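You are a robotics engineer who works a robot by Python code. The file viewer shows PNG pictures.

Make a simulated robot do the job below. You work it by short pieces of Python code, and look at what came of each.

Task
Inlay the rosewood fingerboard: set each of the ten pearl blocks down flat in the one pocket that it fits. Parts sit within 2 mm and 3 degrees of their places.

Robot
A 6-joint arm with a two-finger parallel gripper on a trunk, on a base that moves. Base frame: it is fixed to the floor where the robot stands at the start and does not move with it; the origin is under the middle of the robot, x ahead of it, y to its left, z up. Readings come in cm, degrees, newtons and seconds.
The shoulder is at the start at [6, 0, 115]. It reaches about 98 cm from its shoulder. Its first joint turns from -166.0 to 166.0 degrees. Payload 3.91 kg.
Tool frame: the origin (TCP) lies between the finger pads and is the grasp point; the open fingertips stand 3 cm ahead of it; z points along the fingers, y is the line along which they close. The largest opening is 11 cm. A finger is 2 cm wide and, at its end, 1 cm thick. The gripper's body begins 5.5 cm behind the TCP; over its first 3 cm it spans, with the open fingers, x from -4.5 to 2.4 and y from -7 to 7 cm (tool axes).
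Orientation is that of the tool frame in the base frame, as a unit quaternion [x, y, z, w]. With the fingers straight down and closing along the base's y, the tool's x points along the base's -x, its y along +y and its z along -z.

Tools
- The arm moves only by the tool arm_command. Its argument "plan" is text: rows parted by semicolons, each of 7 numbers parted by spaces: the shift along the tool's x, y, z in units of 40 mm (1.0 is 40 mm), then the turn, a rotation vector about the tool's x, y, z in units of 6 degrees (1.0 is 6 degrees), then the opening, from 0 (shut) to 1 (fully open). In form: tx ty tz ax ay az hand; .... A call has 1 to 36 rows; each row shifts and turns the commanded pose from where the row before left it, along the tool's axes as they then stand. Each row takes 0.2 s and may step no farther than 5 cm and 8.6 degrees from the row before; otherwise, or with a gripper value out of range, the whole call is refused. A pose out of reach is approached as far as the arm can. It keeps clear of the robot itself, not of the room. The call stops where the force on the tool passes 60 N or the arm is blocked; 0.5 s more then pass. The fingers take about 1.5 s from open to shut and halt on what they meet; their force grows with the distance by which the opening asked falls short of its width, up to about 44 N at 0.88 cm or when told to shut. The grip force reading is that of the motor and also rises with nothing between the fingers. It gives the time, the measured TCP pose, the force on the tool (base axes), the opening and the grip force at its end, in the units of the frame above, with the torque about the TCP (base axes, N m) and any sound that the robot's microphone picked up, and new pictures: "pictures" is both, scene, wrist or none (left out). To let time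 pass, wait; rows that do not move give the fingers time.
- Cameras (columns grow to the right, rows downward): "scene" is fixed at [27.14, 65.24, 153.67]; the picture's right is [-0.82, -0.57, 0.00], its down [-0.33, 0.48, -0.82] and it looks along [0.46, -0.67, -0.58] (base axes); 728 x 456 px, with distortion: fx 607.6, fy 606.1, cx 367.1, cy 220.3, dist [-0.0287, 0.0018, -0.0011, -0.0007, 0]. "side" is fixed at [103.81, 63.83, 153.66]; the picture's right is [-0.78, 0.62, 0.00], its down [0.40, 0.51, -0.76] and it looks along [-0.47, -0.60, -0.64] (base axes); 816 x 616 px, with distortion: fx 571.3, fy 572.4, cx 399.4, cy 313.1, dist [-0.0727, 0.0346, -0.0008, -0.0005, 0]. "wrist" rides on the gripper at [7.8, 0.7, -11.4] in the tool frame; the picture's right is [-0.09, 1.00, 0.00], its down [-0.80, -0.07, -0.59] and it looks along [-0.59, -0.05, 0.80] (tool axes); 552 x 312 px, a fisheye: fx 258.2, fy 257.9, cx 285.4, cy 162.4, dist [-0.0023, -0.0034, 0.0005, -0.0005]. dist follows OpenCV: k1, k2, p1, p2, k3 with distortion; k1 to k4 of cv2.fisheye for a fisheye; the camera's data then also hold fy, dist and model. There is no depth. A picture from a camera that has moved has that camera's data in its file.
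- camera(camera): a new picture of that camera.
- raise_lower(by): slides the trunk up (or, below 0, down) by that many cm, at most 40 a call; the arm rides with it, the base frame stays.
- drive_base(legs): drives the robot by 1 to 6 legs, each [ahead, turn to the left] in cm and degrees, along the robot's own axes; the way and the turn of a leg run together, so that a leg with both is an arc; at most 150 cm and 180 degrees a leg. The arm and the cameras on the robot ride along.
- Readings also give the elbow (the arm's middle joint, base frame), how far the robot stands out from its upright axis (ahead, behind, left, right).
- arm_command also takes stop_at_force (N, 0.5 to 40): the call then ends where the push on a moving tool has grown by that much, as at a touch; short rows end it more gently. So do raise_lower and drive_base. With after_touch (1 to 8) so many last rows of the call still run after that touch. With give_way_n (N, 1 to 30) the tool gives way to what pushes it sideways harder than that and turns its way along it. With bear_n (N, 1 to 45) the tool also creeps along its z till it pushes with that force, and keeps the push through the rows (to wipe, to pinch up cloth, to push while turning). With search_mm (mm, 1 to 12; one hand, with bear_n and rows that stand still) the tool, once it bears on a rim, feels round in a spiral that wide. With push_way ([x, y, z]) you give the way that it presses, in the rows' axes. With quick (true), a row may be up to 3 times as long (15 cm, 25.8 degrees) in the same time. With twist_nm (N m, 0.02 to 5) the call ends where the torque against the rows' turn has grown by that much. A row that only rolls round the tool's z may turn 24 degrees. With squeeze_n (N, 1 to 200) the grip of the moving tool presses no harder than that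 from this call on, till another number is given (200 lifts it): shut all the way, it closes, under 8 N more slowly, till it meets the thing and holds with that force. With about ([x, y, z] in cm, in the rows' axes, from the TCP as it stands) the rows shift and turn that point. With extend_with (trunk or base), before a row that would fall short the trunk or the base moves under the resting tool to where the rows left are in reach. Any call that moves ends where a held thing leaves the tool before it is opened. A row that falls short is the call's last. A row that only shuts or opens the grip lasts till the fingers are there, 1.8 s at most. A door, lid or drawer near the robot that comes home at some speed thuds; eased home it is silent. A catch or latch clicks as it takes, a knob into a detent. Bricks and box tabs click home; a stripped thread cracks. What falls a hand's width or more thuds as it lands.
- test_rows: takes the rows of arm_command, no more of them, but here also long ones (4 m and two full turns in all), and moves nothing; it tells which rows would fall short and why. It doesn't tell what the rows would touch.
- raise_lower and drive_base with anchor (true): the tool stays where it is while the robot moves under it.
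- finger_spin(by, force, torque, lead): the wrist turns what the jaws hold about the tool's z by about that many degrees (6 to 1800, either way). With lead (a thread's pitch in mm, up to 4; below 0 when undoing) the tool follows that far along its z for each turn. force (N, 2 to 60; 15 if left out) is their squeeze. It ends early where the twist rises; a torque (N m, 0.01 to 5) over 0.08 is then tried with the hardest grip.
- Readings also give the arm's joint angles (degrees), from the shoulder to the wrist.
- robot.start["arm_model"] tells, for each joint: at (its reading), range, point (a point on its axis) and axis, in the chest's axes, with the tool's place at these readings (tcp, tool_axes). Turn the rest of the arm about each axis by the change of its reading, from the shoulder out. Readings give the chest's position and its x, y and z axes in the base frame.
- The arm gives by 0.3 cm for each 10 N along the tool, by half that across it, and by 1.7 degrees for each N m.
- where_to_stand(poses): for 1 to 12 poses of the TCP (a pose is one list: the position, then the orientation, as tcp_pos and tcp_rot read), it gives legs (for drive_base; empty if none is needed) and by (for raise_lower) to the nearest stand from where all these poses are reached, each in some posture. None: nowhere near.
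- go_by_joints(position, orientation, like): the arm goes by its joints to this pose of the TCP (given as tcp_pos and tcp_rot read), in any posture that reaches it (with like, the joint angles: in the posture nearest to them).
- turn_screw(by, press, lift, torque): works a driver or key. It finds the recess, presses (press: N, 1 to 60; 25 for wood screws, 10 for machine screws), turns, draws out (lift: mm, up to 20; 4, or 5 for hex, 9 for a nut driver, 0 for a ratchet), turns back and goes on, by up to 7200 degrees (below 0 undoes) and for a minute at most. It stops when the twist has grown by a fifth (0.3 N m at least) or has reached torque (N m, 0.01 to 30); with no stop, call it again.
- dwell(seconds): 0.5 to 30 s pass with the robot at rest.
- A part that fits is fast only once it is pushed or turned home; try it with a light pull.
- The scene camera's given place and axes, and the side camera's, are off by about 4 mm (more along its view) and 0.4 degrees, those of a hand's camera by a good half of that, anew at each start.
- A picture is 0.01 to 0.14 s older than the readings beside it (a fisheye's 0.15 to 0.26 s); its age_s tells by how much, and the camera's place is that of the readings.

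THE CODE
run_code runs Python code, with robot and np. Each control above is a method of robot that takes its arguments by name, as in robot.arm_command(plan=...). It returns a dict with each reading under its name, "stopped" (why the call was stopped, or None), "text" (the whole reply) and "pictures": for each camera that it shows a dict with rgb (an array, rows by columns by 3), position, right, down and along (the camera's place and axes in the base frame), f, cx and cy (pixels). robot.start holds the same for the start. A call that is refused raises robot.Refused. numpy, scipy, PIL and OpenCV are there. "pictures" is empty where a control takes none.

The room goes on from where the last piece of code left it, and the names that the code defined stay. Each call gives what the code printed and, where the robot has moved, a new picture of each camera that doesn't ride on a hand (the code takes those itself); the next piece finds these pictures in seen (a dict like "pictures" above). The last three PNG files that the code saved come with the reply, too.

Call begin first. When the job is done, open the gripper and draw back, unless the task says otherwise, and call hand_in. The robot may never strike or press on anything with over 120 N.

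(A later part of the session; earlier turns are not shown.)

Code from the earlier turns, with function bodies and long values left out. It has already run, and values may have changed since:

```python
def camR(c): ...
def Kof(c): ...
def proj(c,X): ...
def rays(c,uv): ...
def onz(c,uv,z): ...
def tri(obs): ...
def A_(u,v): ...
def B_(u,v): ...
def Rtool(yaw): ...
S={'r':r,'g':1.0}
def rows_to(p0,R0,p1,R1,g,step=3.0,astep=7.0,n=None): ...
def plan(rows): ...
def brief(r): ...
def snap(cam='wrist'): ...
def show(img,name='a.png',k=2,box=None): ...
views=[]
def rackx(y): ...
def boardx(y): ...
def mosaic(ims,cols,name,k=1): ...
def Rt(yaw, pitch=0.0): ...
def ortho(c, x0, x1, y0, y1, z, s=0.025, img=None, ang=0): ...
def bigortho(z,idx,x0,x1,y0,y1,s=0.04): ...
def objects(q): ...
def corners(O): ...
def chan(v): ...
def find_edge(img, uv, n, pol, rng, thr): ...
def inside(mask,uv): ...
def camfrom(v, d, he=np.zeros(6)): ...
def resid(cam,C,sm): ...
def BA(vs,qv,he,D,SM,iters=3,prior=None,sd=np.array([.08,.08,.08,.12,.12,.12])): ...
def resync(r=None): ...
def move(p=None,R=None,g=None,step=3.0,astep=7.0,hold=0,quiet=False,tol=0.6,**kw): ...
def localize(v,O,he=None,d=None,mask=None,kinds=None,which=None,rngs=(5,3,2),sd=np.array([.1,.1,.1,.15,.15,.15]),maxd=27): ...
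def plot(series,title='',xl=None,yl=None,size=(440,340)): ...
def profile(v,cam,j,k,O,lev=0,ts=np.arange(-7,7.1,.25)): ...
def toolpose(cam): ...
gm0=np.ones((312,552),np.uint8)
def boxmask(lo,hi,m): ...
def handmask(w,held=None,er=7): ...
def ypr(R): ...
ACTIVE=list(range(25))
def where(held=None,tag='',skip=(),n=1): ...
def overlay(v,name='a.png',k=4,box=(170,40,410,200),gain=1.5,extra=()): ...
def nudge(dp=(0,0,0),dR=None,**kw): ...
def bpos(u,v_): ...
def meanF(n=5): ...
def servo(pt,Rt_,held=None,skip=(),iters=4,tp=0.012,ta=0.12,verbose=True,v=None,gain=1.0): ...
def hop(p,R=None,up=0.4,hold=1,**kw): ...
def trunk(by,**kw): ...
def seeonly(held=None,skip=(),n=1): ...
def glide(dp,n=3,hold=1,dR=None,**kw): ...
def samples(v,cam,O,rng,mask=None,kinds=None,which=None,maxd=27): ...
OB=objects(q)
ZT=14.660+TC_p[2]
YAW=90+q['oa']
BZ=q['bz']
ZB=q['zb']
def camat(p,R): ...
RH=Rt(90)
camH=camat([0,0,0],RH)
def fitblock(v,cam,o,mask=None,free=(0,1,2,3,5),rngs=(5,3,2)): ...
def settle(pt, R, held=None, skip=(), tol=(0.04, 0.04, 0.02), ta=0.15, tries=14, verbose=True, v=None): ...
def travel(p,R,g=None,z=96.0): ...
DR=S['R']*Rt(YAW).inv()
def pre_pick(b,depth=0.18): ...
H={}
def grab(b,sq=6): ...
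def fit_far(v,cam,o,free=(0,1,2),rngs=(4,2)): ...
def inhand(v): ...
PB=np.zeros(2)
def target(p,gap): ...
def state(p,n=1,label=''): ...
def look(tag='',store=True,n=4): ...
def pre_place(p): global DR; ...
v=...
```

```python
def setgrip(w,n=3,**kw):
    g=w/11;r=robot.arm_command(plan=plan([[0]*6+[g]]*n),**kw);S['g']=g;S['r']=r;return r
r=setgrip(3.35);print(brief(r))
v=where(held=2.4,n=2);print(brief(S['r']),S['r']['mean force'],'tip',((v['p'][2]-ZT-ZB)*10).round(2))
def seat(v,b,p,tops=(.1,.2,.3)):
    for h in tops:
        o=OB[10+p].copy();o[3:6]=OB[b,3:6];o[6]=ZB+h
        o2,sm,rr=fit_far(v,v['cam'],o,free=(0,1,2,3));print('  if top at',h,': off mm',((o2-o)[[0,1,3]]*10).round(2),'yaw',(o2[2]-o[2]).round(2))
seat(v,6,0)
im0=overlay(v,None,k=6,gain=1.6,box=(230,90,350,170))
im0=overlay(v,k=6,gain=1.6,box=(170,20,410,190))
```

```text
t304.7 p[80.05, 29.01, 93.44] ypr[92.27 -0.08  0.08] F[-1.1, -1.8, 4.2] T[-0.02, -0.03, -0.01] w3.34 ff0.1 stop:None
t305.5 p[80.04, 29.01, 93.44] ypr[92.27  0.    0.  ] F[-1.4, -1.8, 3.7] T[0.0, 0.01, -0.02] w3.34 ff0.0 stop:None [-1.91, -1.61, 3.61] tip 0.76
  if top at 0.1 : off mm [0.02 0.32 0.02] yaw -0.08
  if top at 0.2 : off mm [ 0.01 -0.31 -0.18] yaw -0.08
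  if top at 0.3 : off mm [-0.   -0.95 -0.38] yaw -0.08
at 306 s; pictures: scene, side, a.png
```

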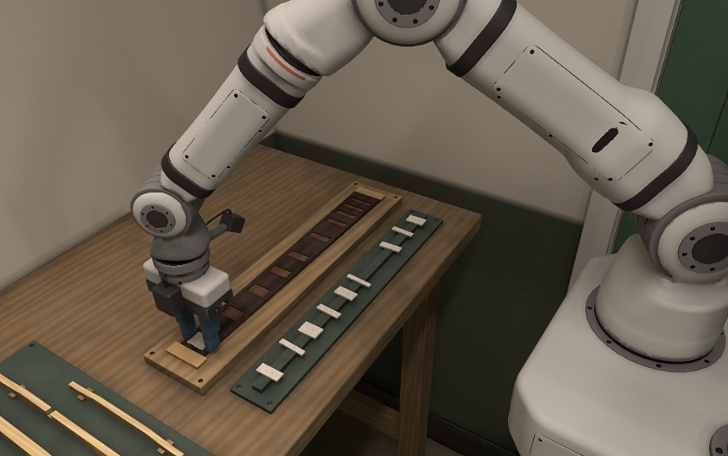

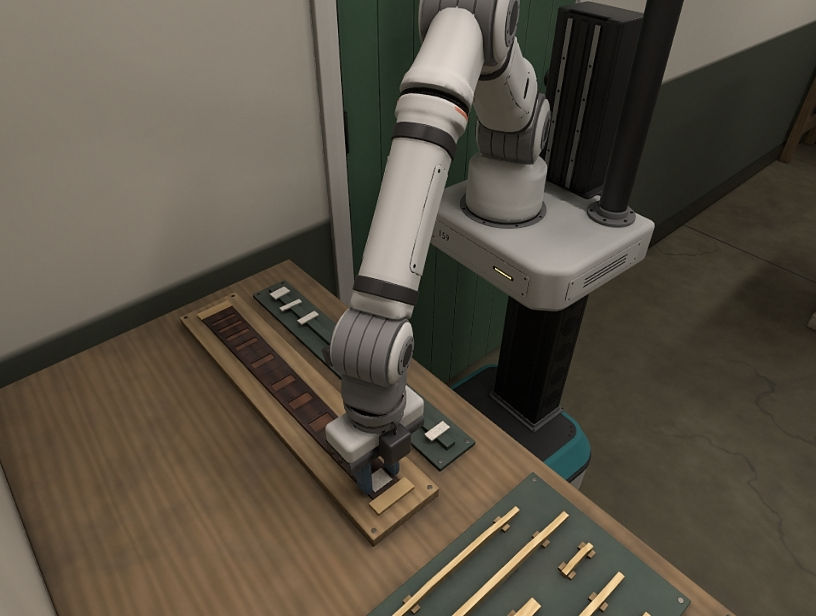

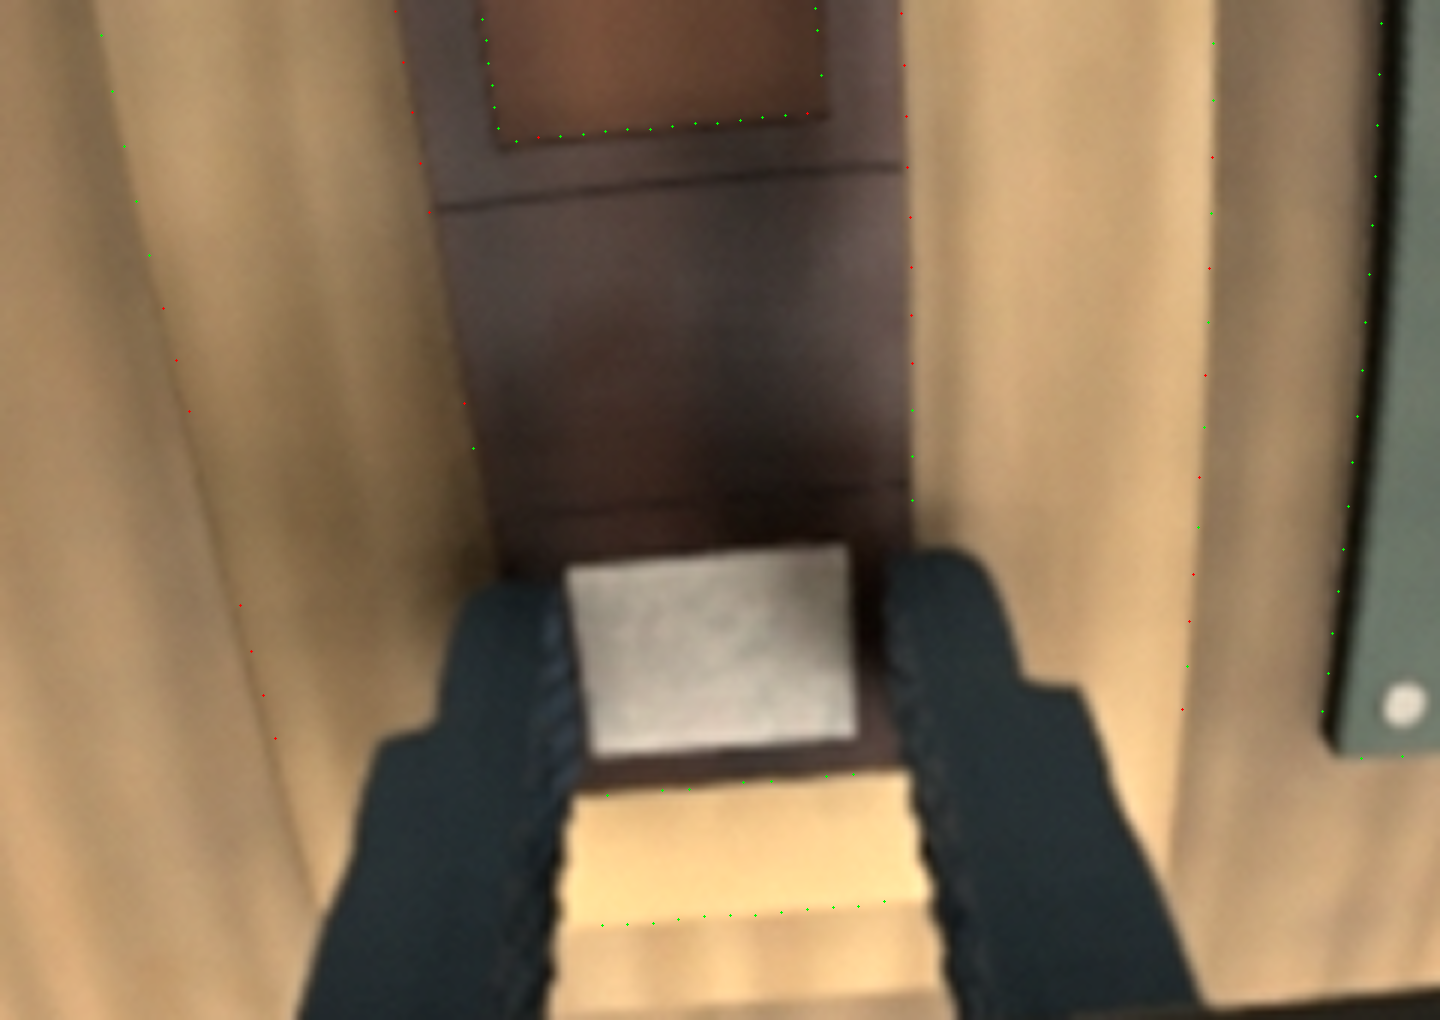

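```python
glide([0,0,.8],n=3)
setgrip(0.0,n=2)
v=where(n=2);print(brief(S['r']),'tip',((v['p'][2]-ZT-ZB)*10).round(2))
def touch(fmax=2.0,step=.05,skip=(),maxn=40,zref=None,held=None):
    zref=ZB if zref is None else zref
    for i in range(maxn):
        glide([0,0,-step],n=1,hold=0);F=meanF(4)
        if F[2]>fmax: break
    v=where(skip=skip,n=2,held=held);F=S['r']['mean force']
    print('touch after',i+1,'steps: tip %.2f mm'%((v['p'][2]-ZT-zref)*10),'F',F,'xy',v['p'][:2].round(2),ypr(v['R']).round(2),'n',len(v['sm']));return v
TV=[]
v=settle([*OB[10,:2],ZB+ZT+.45],Rt(YAW),tol=(.1,.1,.1),ta=.4,v=v,skip=(10,))
v=touch(2,skip=(10,));TV.append(v)
v=touch(7,skip=(10,));TV.append(v)
glide([0,0,.8],n=3)
glide([0.15,-3.3,0],n=3)
glide([0,0,-.4],n=2)
v=touch(2,skip=(10,));TV.append(v)
glide([0,0,1.0],n=3)
v=where(n=2,skip=(10,))
setgrip(6,n=2)
glide([-.1,3.3,0],n=3)
v=where(n=2,skip=(10,));seat(v,6,0)
overlay(v,k=6,gain=1.4,box=(170,20,410,190));
```

```text
t309.9 p[80.19, 29.06, 94.14] ypr[92.43  0.08  0.08] F[-0.6, 0.0, -0.2] T[0.01, 0.02, 0.07] w0.00 ff34.1 stop:None tip 7.86
  err [-0.42  0.95 -3.36] mm [-0.04 -0.11  0.16] n 253 res 0.15 F [0.04, -0.02, 0.03]
  err [ 0.2  -0.16 -0.35] mm [-0.03  0.03  0.05] n 232 res 0.11 F [0.03, 0.17, -0.22]
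touch after 8 steps: tip 1.64 mm F [-0.44, -0.04, 2.9] xy [80.14 29.24] [92.44 -0.07 -0.03] n 231
touch after 6 steps: tip 1.48 mm F [-1.42, -0.81, 8.57] xy [80.17 29.24] [92.43 -0.09 -0.07] n 235
touch after 3 steps: tip 0.65 mm F [-0.61, -0.6, 2.4] xy [80.31 25.95] [92.38 -0.04  0.01] n 265
  if top at 0.1 : off mm [0.35 0.47 0.06] yaw -0.18
  if top at 0.2 : off mm [ 0.35 -0.12 -0.13] yaw -0.2
  if top at 0.3 : off mm [ 0.35 -0.71 -0.32] yaw -0.21
at 344 s; pictures: scene, side, a.png
```

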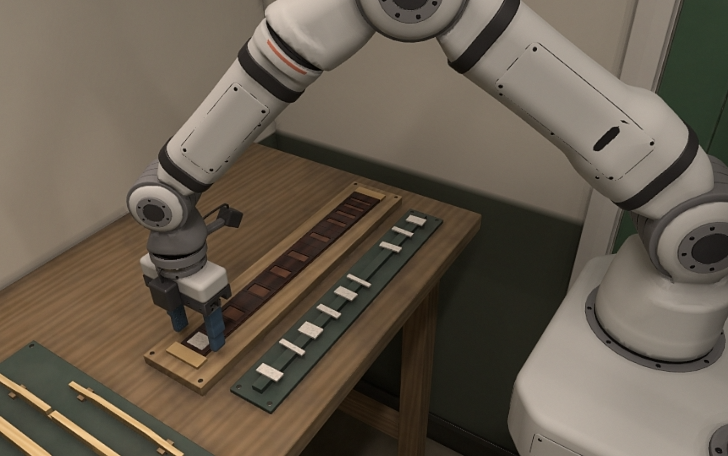

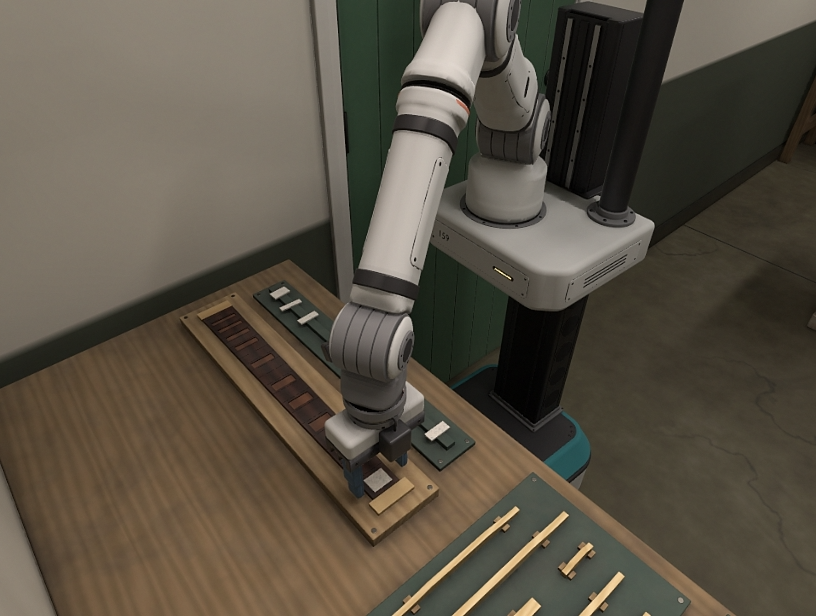

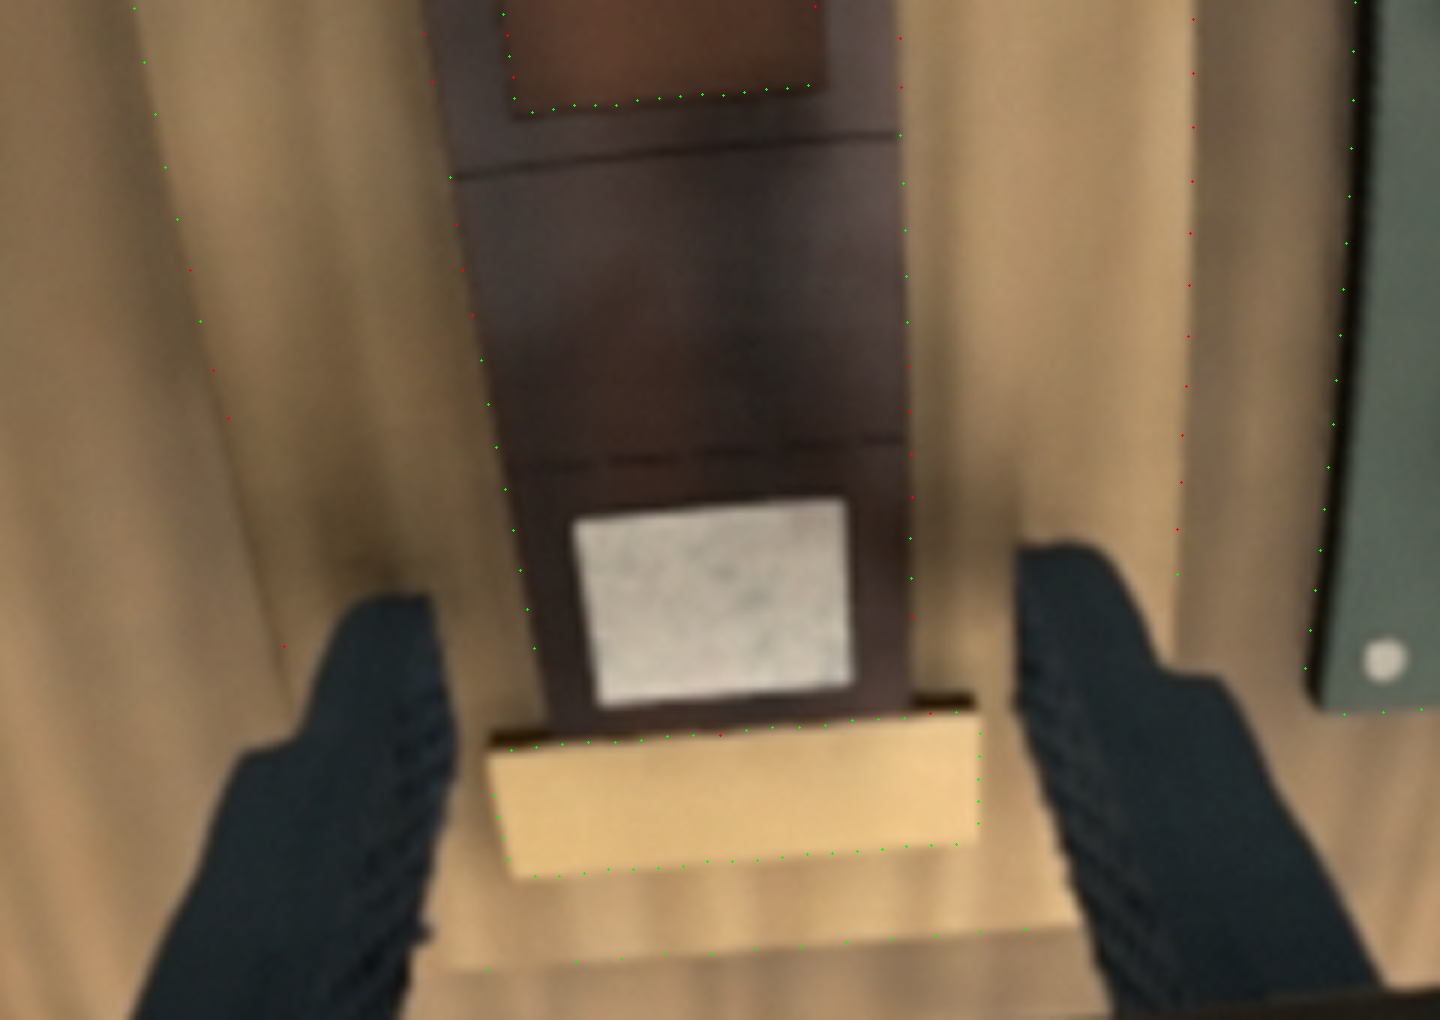

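```python
def seated(b,p):
    OB[b]=OB[10+p]*[1,1,1,0,0,0,0,0]+OB[b]*[0,0,0,1,1,1,0,0]+np.array([0,0,0,0,0,0,ZB+.1,ZB-.2])
    if 10+p in ACTIVE: ACTIVE.remove(10+p)
OB0=OB.copy()
seated(6,0)
setgrip(0.05,n=2)
def over(xy,ztip,skip=()):
    travel([xy[0]+.1,xy[1]+.1,ztip+ZT+.6],DR*Rt(YAW))
    return settle([xy[0],xy[1],ztip+ZT],Rt(YAW),tol=(.1,.1,.1),ta=.4,skip=skip,verbose=False)
over(bpos(0,-3.7),ZB+.25);TV.append(touch(1.5));glide([0,0,.8],n=2)
over(bpos(0,-9.3),ZB+.25);TV.append(touch(1.5));glide([0,0,.8],n=2)
over([69.94,0.6],BZ+.0);TV.append(touch(1.5,zref=BZ));glide([0,0,1.0],n=2)
over(OB[4,:2],BZ+.3,skip=(4,));TV.append(touch(1.0,zref=BZ,skip=(4,)));glide([0,0,1.0],n=2)
setgrip(6,n=2)
v=where();o2,sm,r=fitblock(v,v['cam'],OB[4],v['mask']);print((o2-OB[4]).round(3))
```

```text
touch after 6 steps: tip 0.37 mm F [-0.63, -0.29, 1.81] xy [81.37  3.48] [92.48  0.05  0.25] n 220
touch after 7 steps: tip 0.42 mm F [-0.52, -0.08, 3.08] xy [81.52 -2.05] [92.5   0.    0.25] n 254
touch after 10 steps: tip -3.12 mm F [-0.32, -0.1, 3.37] xy [69.94  0.55] [92.48  0.04  0.28] n 283
touch after 9 steps: tip -0.24 mm F [0.56, 0.7, 2.5] xy [69.57  9.2 ] [92.44  0.13  0.26] n 294
[-0.044 -0.02   0.08  -0.002 -0.002 -0.009  0.    -0.05 ]
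at 424 s; pictures: scene, side
```

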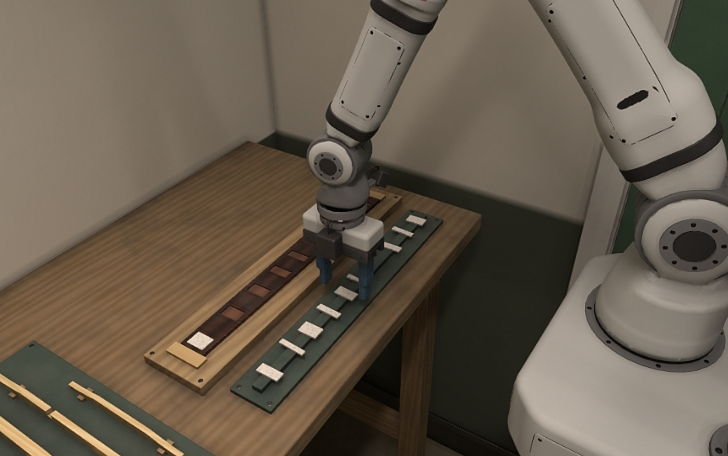

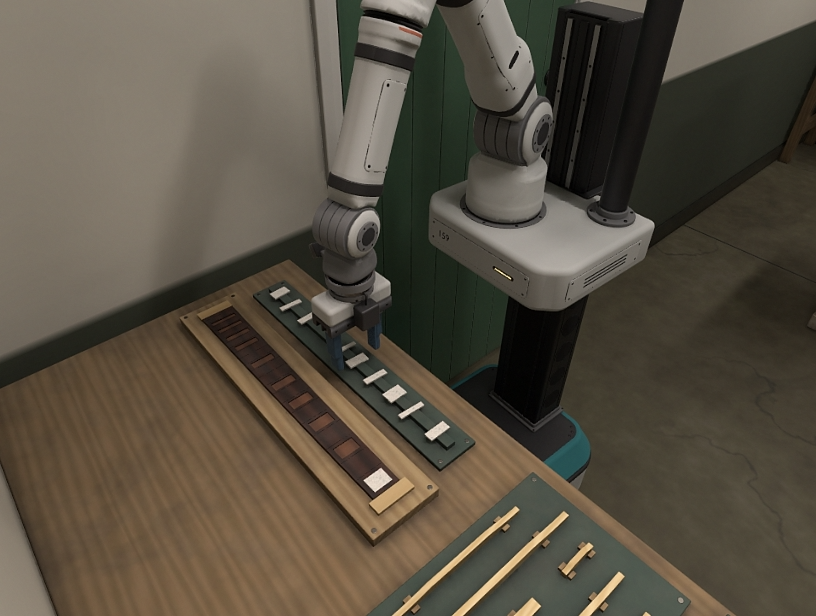

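```python
def pre_pick(b,depth=0.16):
    global DR
    o=OB[b];R=Rt(90+o[2])
    travel([o[0]+.1,o[1]+.1,BZ+ZT+.9],DR*R,g=(o[3]+0.9)/11,z=95.0)
    v=where(skip=(b,));o2,sm,r=fit_far(v,v['cam'],o,free=(0,1,2,3));print('block',b,'seen at',(o2-o)[[0,1,2,3]].round(3))
    if np.abs(o2-o)[:2].max()>.03: OB[b,:3]=o2[:3];o=OB[b];R=Rt(90+o[2])
    v=settle([o[0],o[1],BZ+ZT+.3],R,tol=(.08,.08,.1),ta=.3,v=v,verbose=False)
    v=settle([o[0],o[1],BZ+ZT-depth],R,tol=(.06,.06,.015),ta=.3,v=v,verbose=False,tries=25)
    v=where(skip=(b,),n=2);o2,sm,r=fit_far(v,v['cam'],o,free=(0,1,2,3))
    oh=tohand(v,o2);H['pre']=(v,oh)
    print('before closing: block at',(o2-o)[[0,1,2,3]].round(3),'in hand',oh[[0,1,2,3]].round(3),'depth %.2f mm'%((oh[6]+ZT)*10),ypr(v['R']).round(2))
    return v
def tohand(v,o):
    pH=RH.apply(v['R'].inv().apply([o[0],o[1],BZ]-v['p']))
    return np.array([pH[0],pH[1],o[2]-(ypr(v['R'])[0]-90),o[3],o[3],o[5],pH[2],pH[2]-.3])
def grab(b,sq=6):
    r=robot.arm_command(plan=plan([[0]*6+[0]]*4),squeeze_n=sq);S['g']=0;S['r']=r
    v=where(skip=(b,),n=2);print(brief(S['r']),S['r']['mean force'])
    o,sm,rr=fit_far(v,v['cam'],OB[b],free=(0,1,2,3))
    oh=tohand(v,o);H.update(b=b,o=oh);oh=inhand(v);H.update(o=oh,o0=oh.copy(),v0=v)
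    print('closed: block at',(o-OB[b])[[0,1,2,3]].round(3),'in hand',oh[[0,1,2,3]].round(3),'depth %.2f mm'%((oh[6]+ZT)*10),'hand moved',((v['p']-H['pre'][0]['p'])*10).round(2))
    ims=[overlay(x,None,k=6,gain=1.3,box=(230,90,350,170)) for x in (H['pre'][0],v)]
    ACTIVE.remove(b)
    for dz in (.4,.8):
        glide([0,0,dz],n=3)
        v=where(held=OB[b][5],n=2);o=inhand(v);print('lifted: slip',((o-H['o0'])[[0,1,2,3]]*[10,10,1,10]).round(2),'w',S['r']['grip_width'],S['r']['finger_force'])
        ims.append(overlay(v,None,k=6,gain=1.3,box=(230,90,350,170)))
        if np.abs(o-H['o0'])[:2].max()>.05: mosaic(ims,2,'a.png');raise RuntimeError('slipped')
    mosaic(ims,2,'a.png')
    return v
v=pre_pick(2);v=grab(2)
```

```text
block 2 seen at [ 0.007 -0.006  0.045 -0.023]
before closing: block at [-0.002 -0.005 -0.247 -0.02 ] in hand [ 0.007 -0.057 -0.1    3.085] depth 1.67 mm [92.45 -0.15  0.08]
t451.7 p[69.06, 18.41, 92.88] ypr[92.43 -0.08 -0.08] F[0.4, 0.5, 0.6] T[-0.05, -0.01, 0.0] w3.02 ff5.0 stop:None [-0.1, 0.11, -0.16]
closed: block at [-0.037  0.051  0.066 -0.002] in hand [-0.016  0.021  0.24   3.103] depth 1.58 mm hand moved [-0.07 -0.24  0.08]
lifted: slip [-0.02 -0.01 -0.07  0.01] w 3.02 5.5
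lifted: slip [-0.04  0.   -0.1   0.06] w 3.02 5.3
at 455 s; pictures: scene, side, a.png
```

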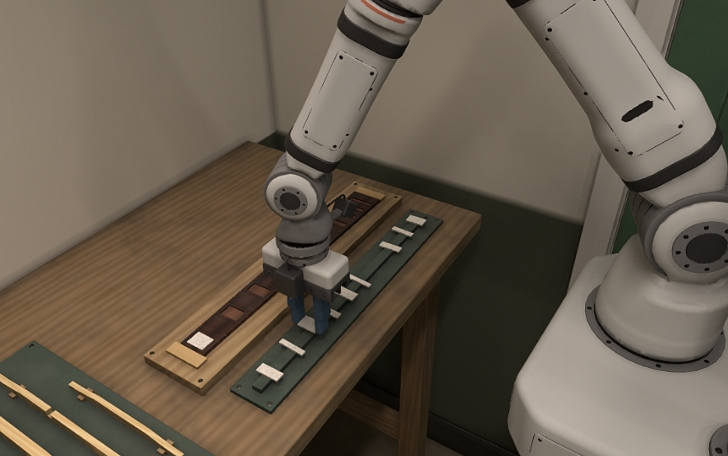

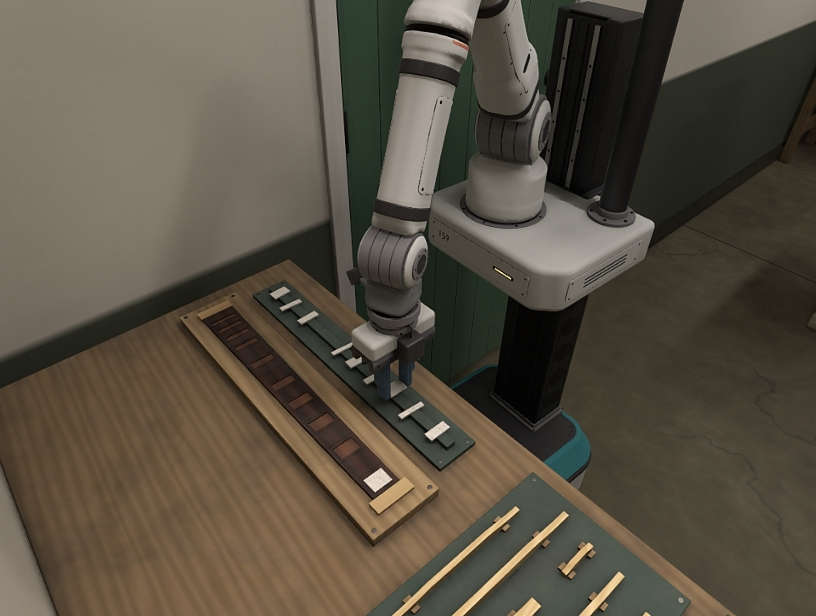

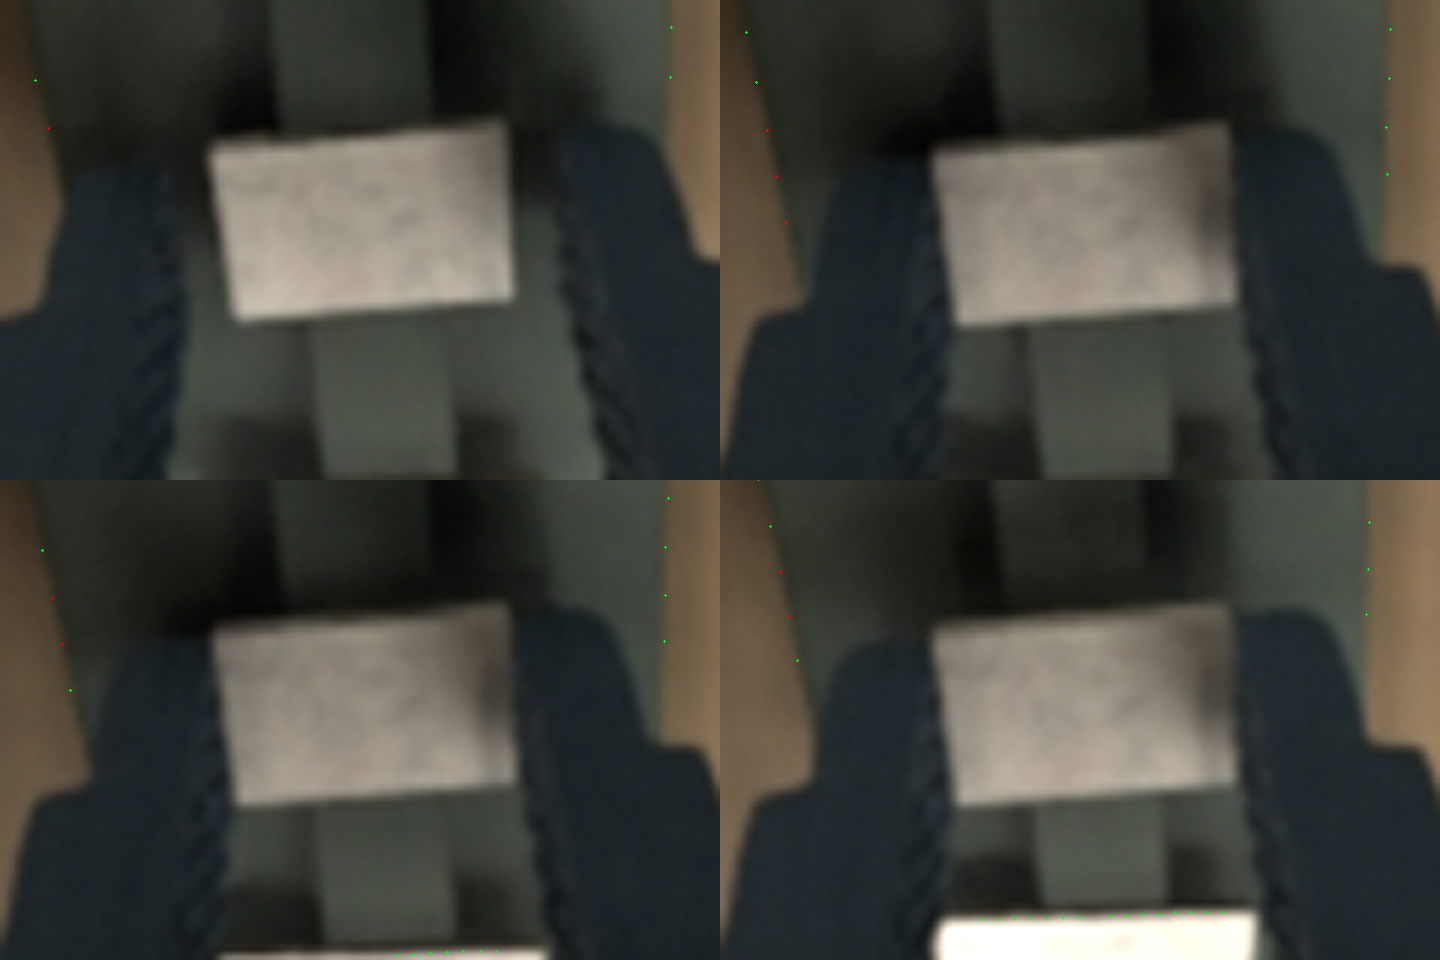

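```python
def pre_place(p):
    global DR
    pt,R=target(p,1.0)
    travel(pt+[.1,.1,.1],DR*R,z=94.6)
    v=state(p)
    v=settle(*target(p,.3),held=OB[H['b'],5],tol=(.05,.05,.08),ta=.25,v=v,verbose=False)
    DR=S['R']*v['R'].inv()
    return state(p,n=2)
def lower(p,v,aim=(0,0),maxn=20):
    for i in range(maxn):
        e=v['e'][:2]-np.array(aim)
        glide([*np.clip(-e*.3,-.03,.03),-.04],n=1,hold=0)
        v=state(p,label='d%d'%i)
        if v['F'][2]>1.2: break
    return v
v=pre_place(1);v=lower(1,v)
overlay(v,k=6,gain=1.6,box=(170,20,410,190));
```

```text
blk err mm [-0.54 -0.44 11.71] yaw 0.06 tilt [-0.22  0.05] tip 13.12 slip [-0.01  0.02 -0.1  -0.14] F [-0.15 -0.12 -0.21] w 3.02 n 215
 blk err mm [ 0.33 -0.24  3.33] yaw 0.05 tilt [-0.21 -0.07] tip 4.75 slip [ 0.04  0.09 -0.1  -0.24] F [-0.06 -0.05  0.06] w 3.02 n 217
d0 blk err mm [ 0.32 -0.19  3.27] yaw 0.03 tilt [-0.2  -0.03] tip 4.68 slip [ 0.02  0.1  -0.13 -0.21] F [-0.03  0.13  0.02] w 3.02 n 214
d1 blk err mm [-0.09  0.67  1.98] yaw 0.11 tilt [-0.19 -0.04] tip 3.39 slip [-0.02  0.11 -0.06 -0.12] F [-0.11  0.07 -0.17] w 3.02 n 218
d2 blk err mm [-0.08  0.67  1.93] yaw 0.04 tilt [-0.2  -0.01] tip 3.35 slip [-0.01  0.11 -0.13 -0.15] F [-0.28  0.1   0.12] w 3.02 n 214
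d3 blk err mm [ 0.64 -0.21  1.67] yaw 0.06 tilt [-0.2  -0.03] tip 3.09 slip [ 0.01  0.05 -0.09 -0.18] F [-0.21 -0.02  0.19] w 3.02 n 219
d4 blk err mm [ 0.66 -0.23  1.71] yaw 0.06 tilt [-0.2  -0.05] tip 3.13 slip [ 0.02  0.04 -0.09 -0.18] F [-0.03  0.08 -0.19] w 3.02 n 219
d5 blk err mm [-0.32  0.11  1.15] yaw 0.10 tilt [-0.23 -0.08] tip 2.57 slip [ 0.02  0.05 -0.04 -0.2 ] F [-0.15 -0.02 -0.19] w 3.02 n 216
d6 blk err mm [-0.14  0.08  0.83] yaw 0.04 tilt [-0.2  -0.06] tip 2.25 slip [-0.    0.05 -0.07 -0.15] F [-0.08  0.19  0.11] w 3.02 n 218
d7 blk err mm [0.16 0.22 0.08] yaw -0.01 tilt [-0.17 -0.02] tip 1.50 slip [ 0.01  0.06 -0.14 -0.17] F [ 0.23 -0.14 -0.08] w 3.02 n 217
d8 blk err mm [0.09 0.22 0.1 ] yaw 0.01 tilt [-0.18 -0.02] tip 1.51 slip [-0.02  0.04 -0.13 -0.13] F [ 0.2  -0.06  0.12] w 3.02 n 218
d9 blk err mm [ 0.07  0.16 -0.63] yaw 0.15 tilt [-0.2  -0.04] tip 0.79 slip [ 0.03  0.07 -0.03 -0.18] F [0.1  0.27 0.36] w 3.02 n 217
d10 blk err mm [-0.07  0.09 -0.65] yaw 0.06 tilt [-0.2 -0. ] tip 0.76 slip [-0.02  0.06 -0.1  -0.11] F [0.22 0.48 0.18] w 3.02 n 217
d11 blk err mm [-0.02  0.07 -0.86] yaw 0.04 tilt [-0.16 -0.04] tip 0.56 slip [ 0.03  0.06 -0.11 -0.21] F [-0.16  0.35  2.43] w 3.02 n 217
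at 483 s; pictures: scene, side, a.png
```

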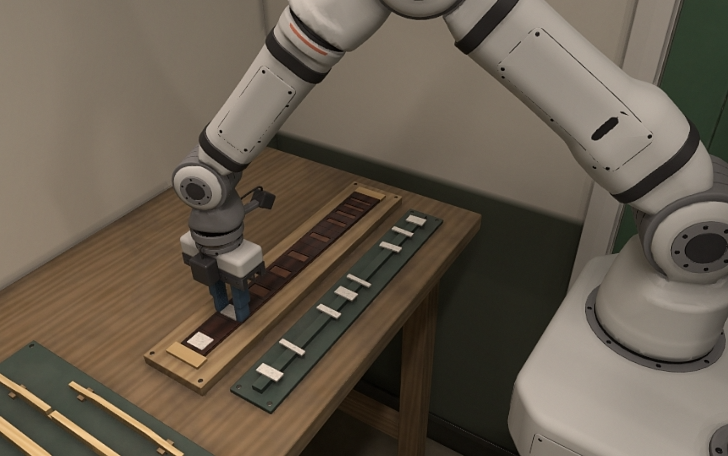

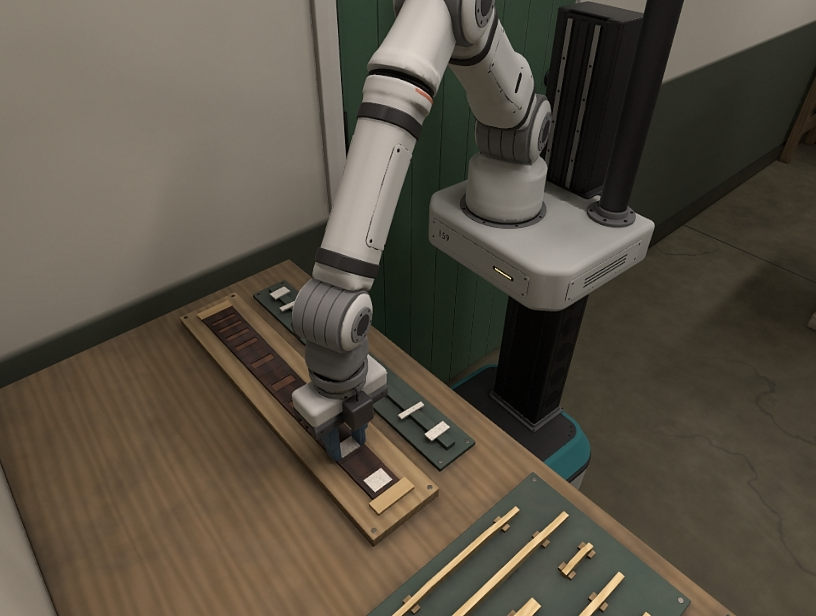

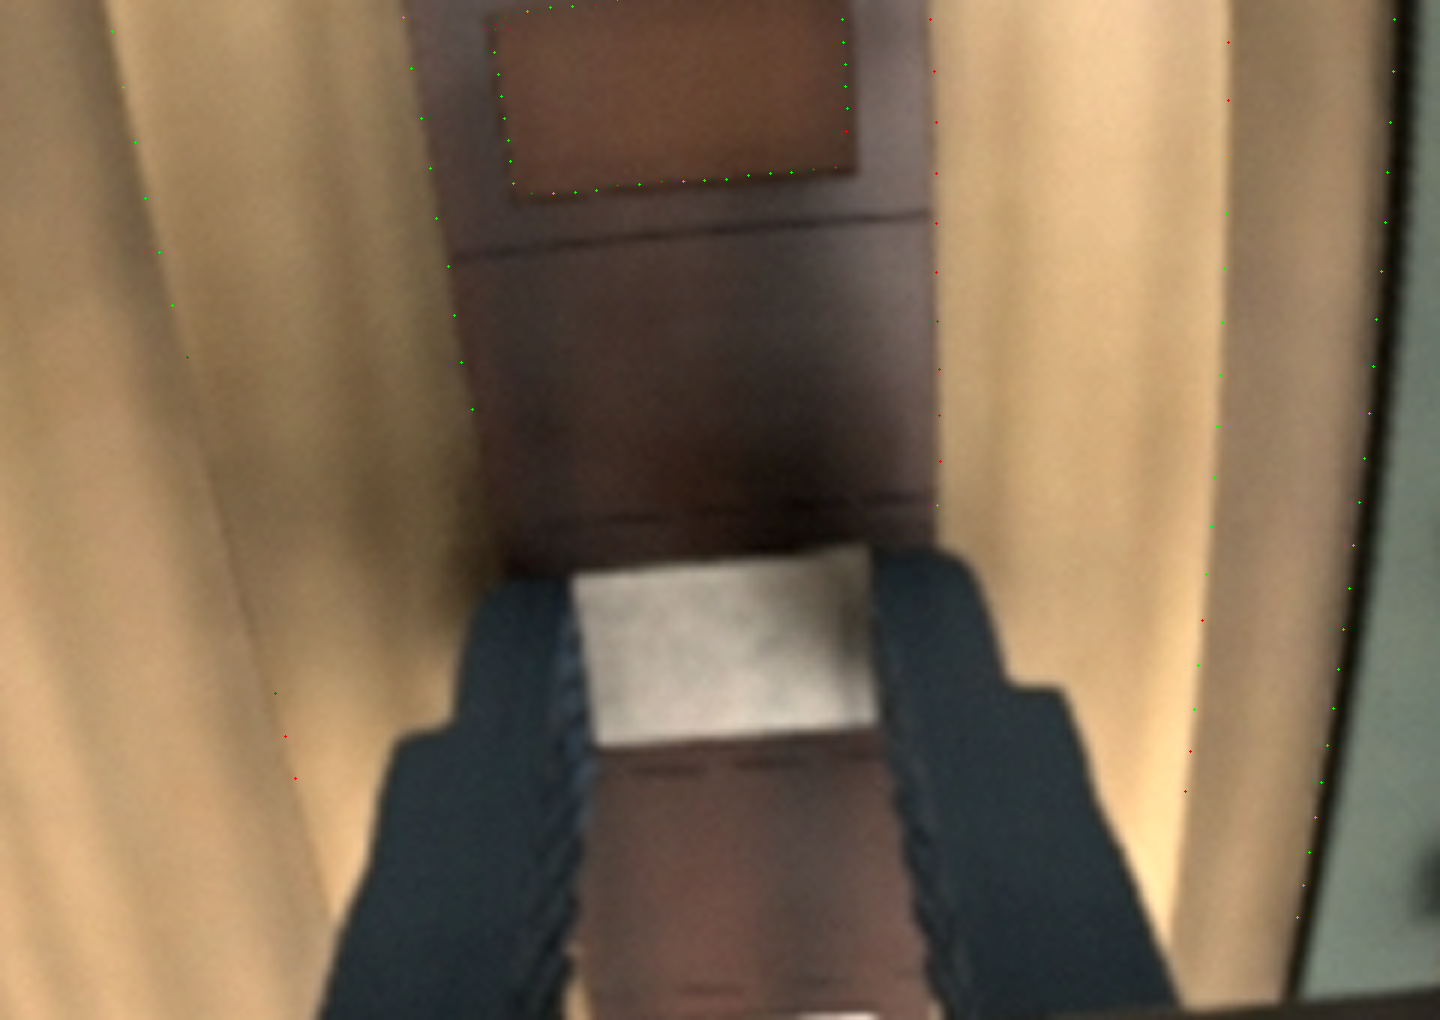

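```python
LOG={}
def release(p):
    b=H['b']
    setgrip(S['r']['grip_width']+.5)
    v=where(held=OB[b,5],n=2);print('opened: F',S['r']['mean force'],'tip %.2f'%((v['p'][2]-ZT-ZB)*10),'w',S['r']['grip_width'])
    seat(v,b,p,(.16,));im=overlay(v,None,k=6,gain=1.5,box=(230,90,350,170))
    glide([0,0,.7],n=3);seated(b,p)
    v=where(n=2);seat(v,b,p,(.16,))
    return v,[im,overlay(v,None,k=6,gain=1.5,box=(230,90,350,170))]
def press(b,p,ims=None,f=5):
    setgrip(0.05,n=2)
    v=settle([*OB[10+p,:2],ZB+ZT+.4],Rt(YAW),tol=(.1,.1,.1),ta=.4,verbose=False)
    v=touch(1.5);t1=(v['p'][2]-ZT-ZB)*10
    v=touch(f);t2=(v['p'][2]-ZT-ZB)*10
    glide([0,0,.7],n=3);setgrip(6,n=2)
    v=where(n=2);seat(v,b,p,(.16,));LOG[p]=(t1,t2)
    mosaic((ims or [])+[overlay(v,None,k=6,gain=1.5,box=(230,90,350,170))],2,'a.png')
    return v
v,ims=release(1);v=press(2,1,ims)
```

```text
opened: F [-1.05, 0.0, 1.46] tip 0.68 w 3.53
  if top at 0.16 : off mm [-0.33 -0.38 -0.24] yaw -0.03
  if top at 0.16 : off mm [-0.44 -0.38 -0.07] yaw 0.12
touch after 7 steps: tip 1.44 mm F [-0.23, -0.11, 2.65] xy [80.51 22.46] [92.41 -0.14 -0.04] n 235
touch after 5 steps: tip 1.30 mm F [0.45, 1.03, 6.78] xy [80.5  22.45] [92.42 -0.23 -0.17] n 230
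  if top at 0.16 : off mm [-0.23 -0.59 -0.12] yaw 0.18
at 512 s; pictures: scene, side, a.png
```

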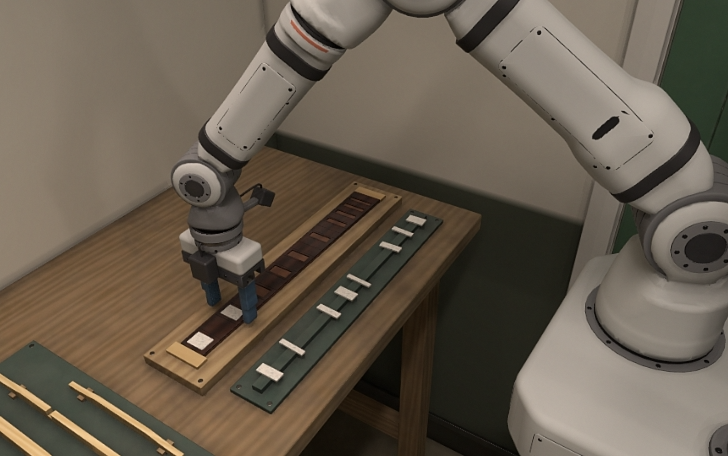

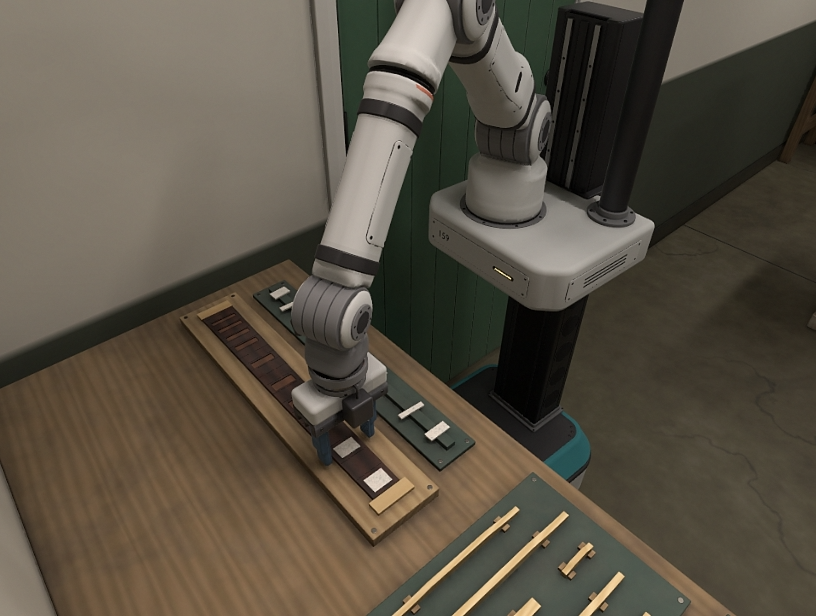

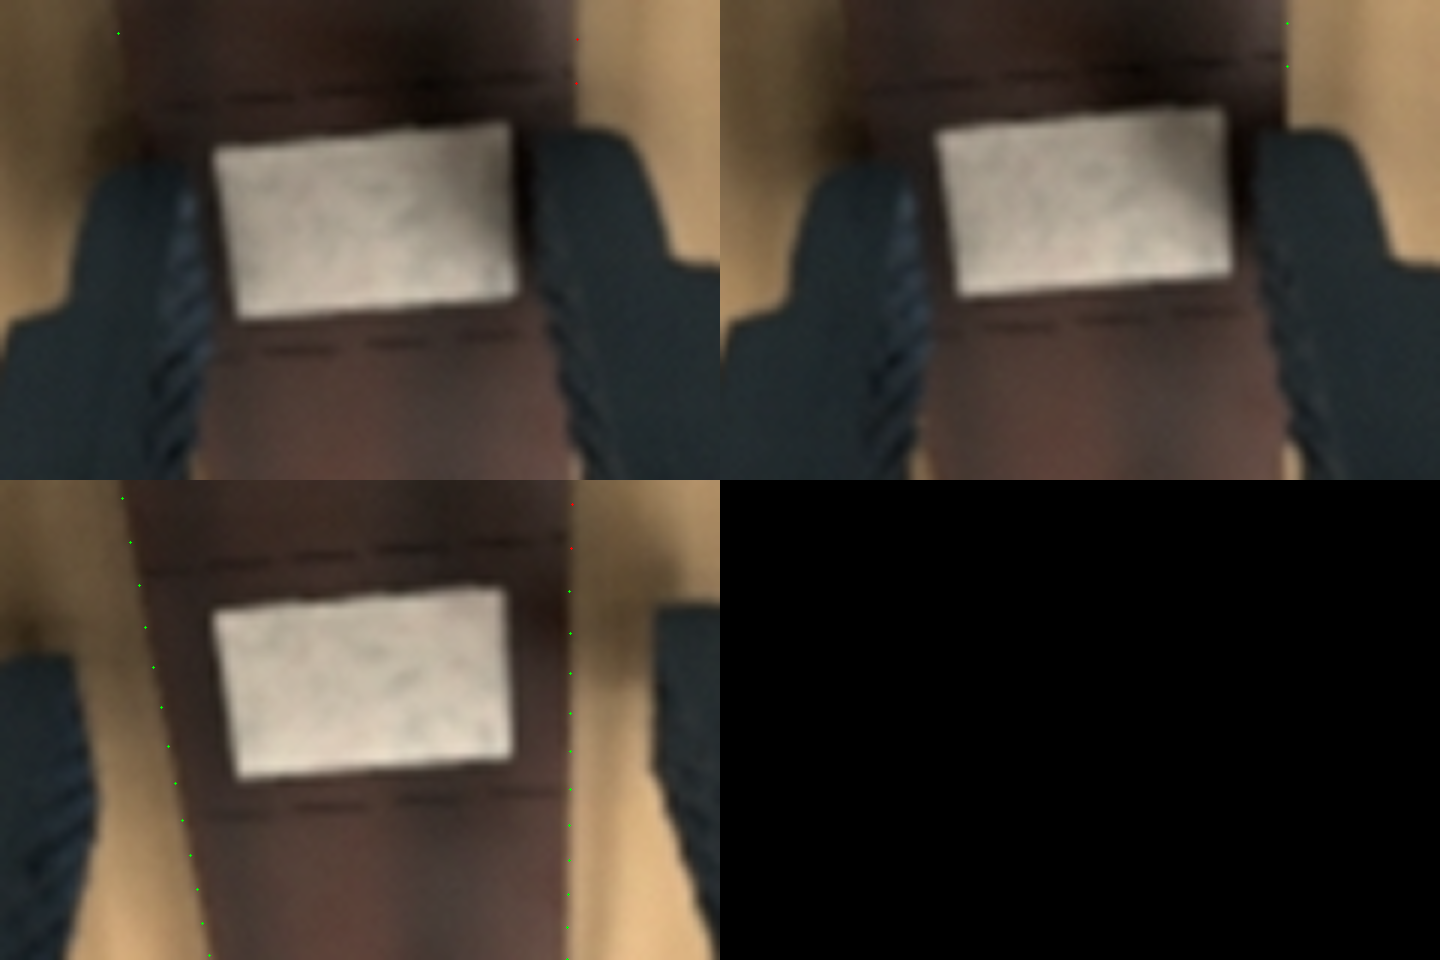

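```python
v=pre_pick(9,.15);v=grab(9)
v=pre_place(2);v=lower(2,v,aim=(0,.025))
overlay(v,'b.png',k=5,gain=1.6,box=(170,20,410,190));
```

```text
block 9 seen at [ 0.008 -0.006 -0.164 -0.008]
before closing: block at [-0.003 -0.024 -0.08  -0.007] in hand [ 0.023 -0.024 -0.077  3.257] depth 1.58 mm [95.56  0.28 -0.27]
t535.3 p[70.59, -13.77, 92.81] ypr[95.51  0.18 -0.32] F[-0.8, 0.1, 0.0] T[-0.01, 0.01, -0.03] w3.18 ff5.4 stop:None [-0.03, -0.13, 0.06]
closed: block at [-0.003 -0.002 -0.382 -0.037] in hand [-0.017 -0.004 -0.434  3.228] depth 2.14 mm hand moved [ 0.45  0.09 -0.56]
lifted: slip [-0.04 -0.01 -0.09  0.12] w 3.18 5.8
lifted: slip [-0.03 -0.01 -0.08  0.07] w 3.18 6.2
 blk err mm [-0.92 -0.55 12.26] yaw -0.36 tilt [-0.24  0.29] tip 13.11 slip [-0.14 -0.01 -0.22  0.23] F [-0.17  0.17  0.05] w 3.18 n 225
 blk err mm [0.34 0.19 2.76] yaw -0.28 tilt [0.21 0.01] tip 3.62 slip [-0.06  0.04 -0.17  0.02] F [ 0.   -0.19 -0.3 ] w 3.18 n 211
d0 blk err mm [-0.68  0.48  2.19] yaw -0.27 tilt [0.17 0.02] tip 3.05 slip [-0.02  0.04 -0.15  0.01] F [-0.06  0.26  0.18] w 3.18 n 207
d1 blk err mm [-0.04 -0.34  1.91] yaw -0.36 tilt [ 0.19 -0.02] tip 2.77 slip [-0.06 -0.   -0.24  0.08] F [ 0.14 -0.16 -0.24] w 3.18 n 206
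d2 blk err mm [-0.05 -0.35  1.93] yaw -0.37 tilt [ 0.16 -0.01] tip 2.78 slip [-0.08 -0.   -0.25  0.09] F [-0.06  0.19  0.  ] w 3.18 n 207
d3 blk err mm [-0.25  0.56  1.21] yaw -0.38 tilt [0.21 0.02] tip 2.07 slip [-0.09  0.03 -0.26  0.08] F [ 0.05 -0.05 -0.17] w 3.18 n 209
d4 blk err mm [-0.2   0.58  1.22] yaw -0.33 tilt [0.2  0.05] tip 2.08 slip [-0.05  0.03 -0.21  0.04] F [ 0.24  0.09 -0.04] w 3.18 n 213
d5 blk err mm [0.02 0.57 0.03] yaw -0.13 tilt [0.17 0.03] tip 0.89 slip [-0.    0.06 -0.   -0.  ] F [-0.16 -0.29  0.15] w 3.18 n 209
d6 blk err mm [-0.69  0.06 -0.15] yaw -0.16 tilt [ 0.14 -0.01] tip 0.70 slip [-0.09  0.07 -0.03  0.16] F [0.16 0.13 0.14] w 3.18 n 204
d7 blk err mm [-0.63  0.09 -0.12] yaw -0.09 tilt [ 0.13 -0.02] tip 0.74 slip [-0.02  0.07  0.02  0.06] F [-0.46 -0.26  1.08] w 3.18 n 210
d8 blk err mm [ 0.02  0.37 -0.16] yaw -0.17 tilt [0.18 0.06] tip 0.70 slip [-0.03  0.07 -0.02  0.03] F [-1.05 -1.2   0.63] w 3.18 n 213
d9 blk err mm [ 0.01  0.37 -0.26] yaw -0.14 tilt [ 0.1  -0.04] tip 0.60 slip [-0.05  0.07  0.    0.1 ] F [-1.21 -0.47  2.84] w 3.18 n 212
at 562 s; pictures: scene, side, a.png, b.png
```

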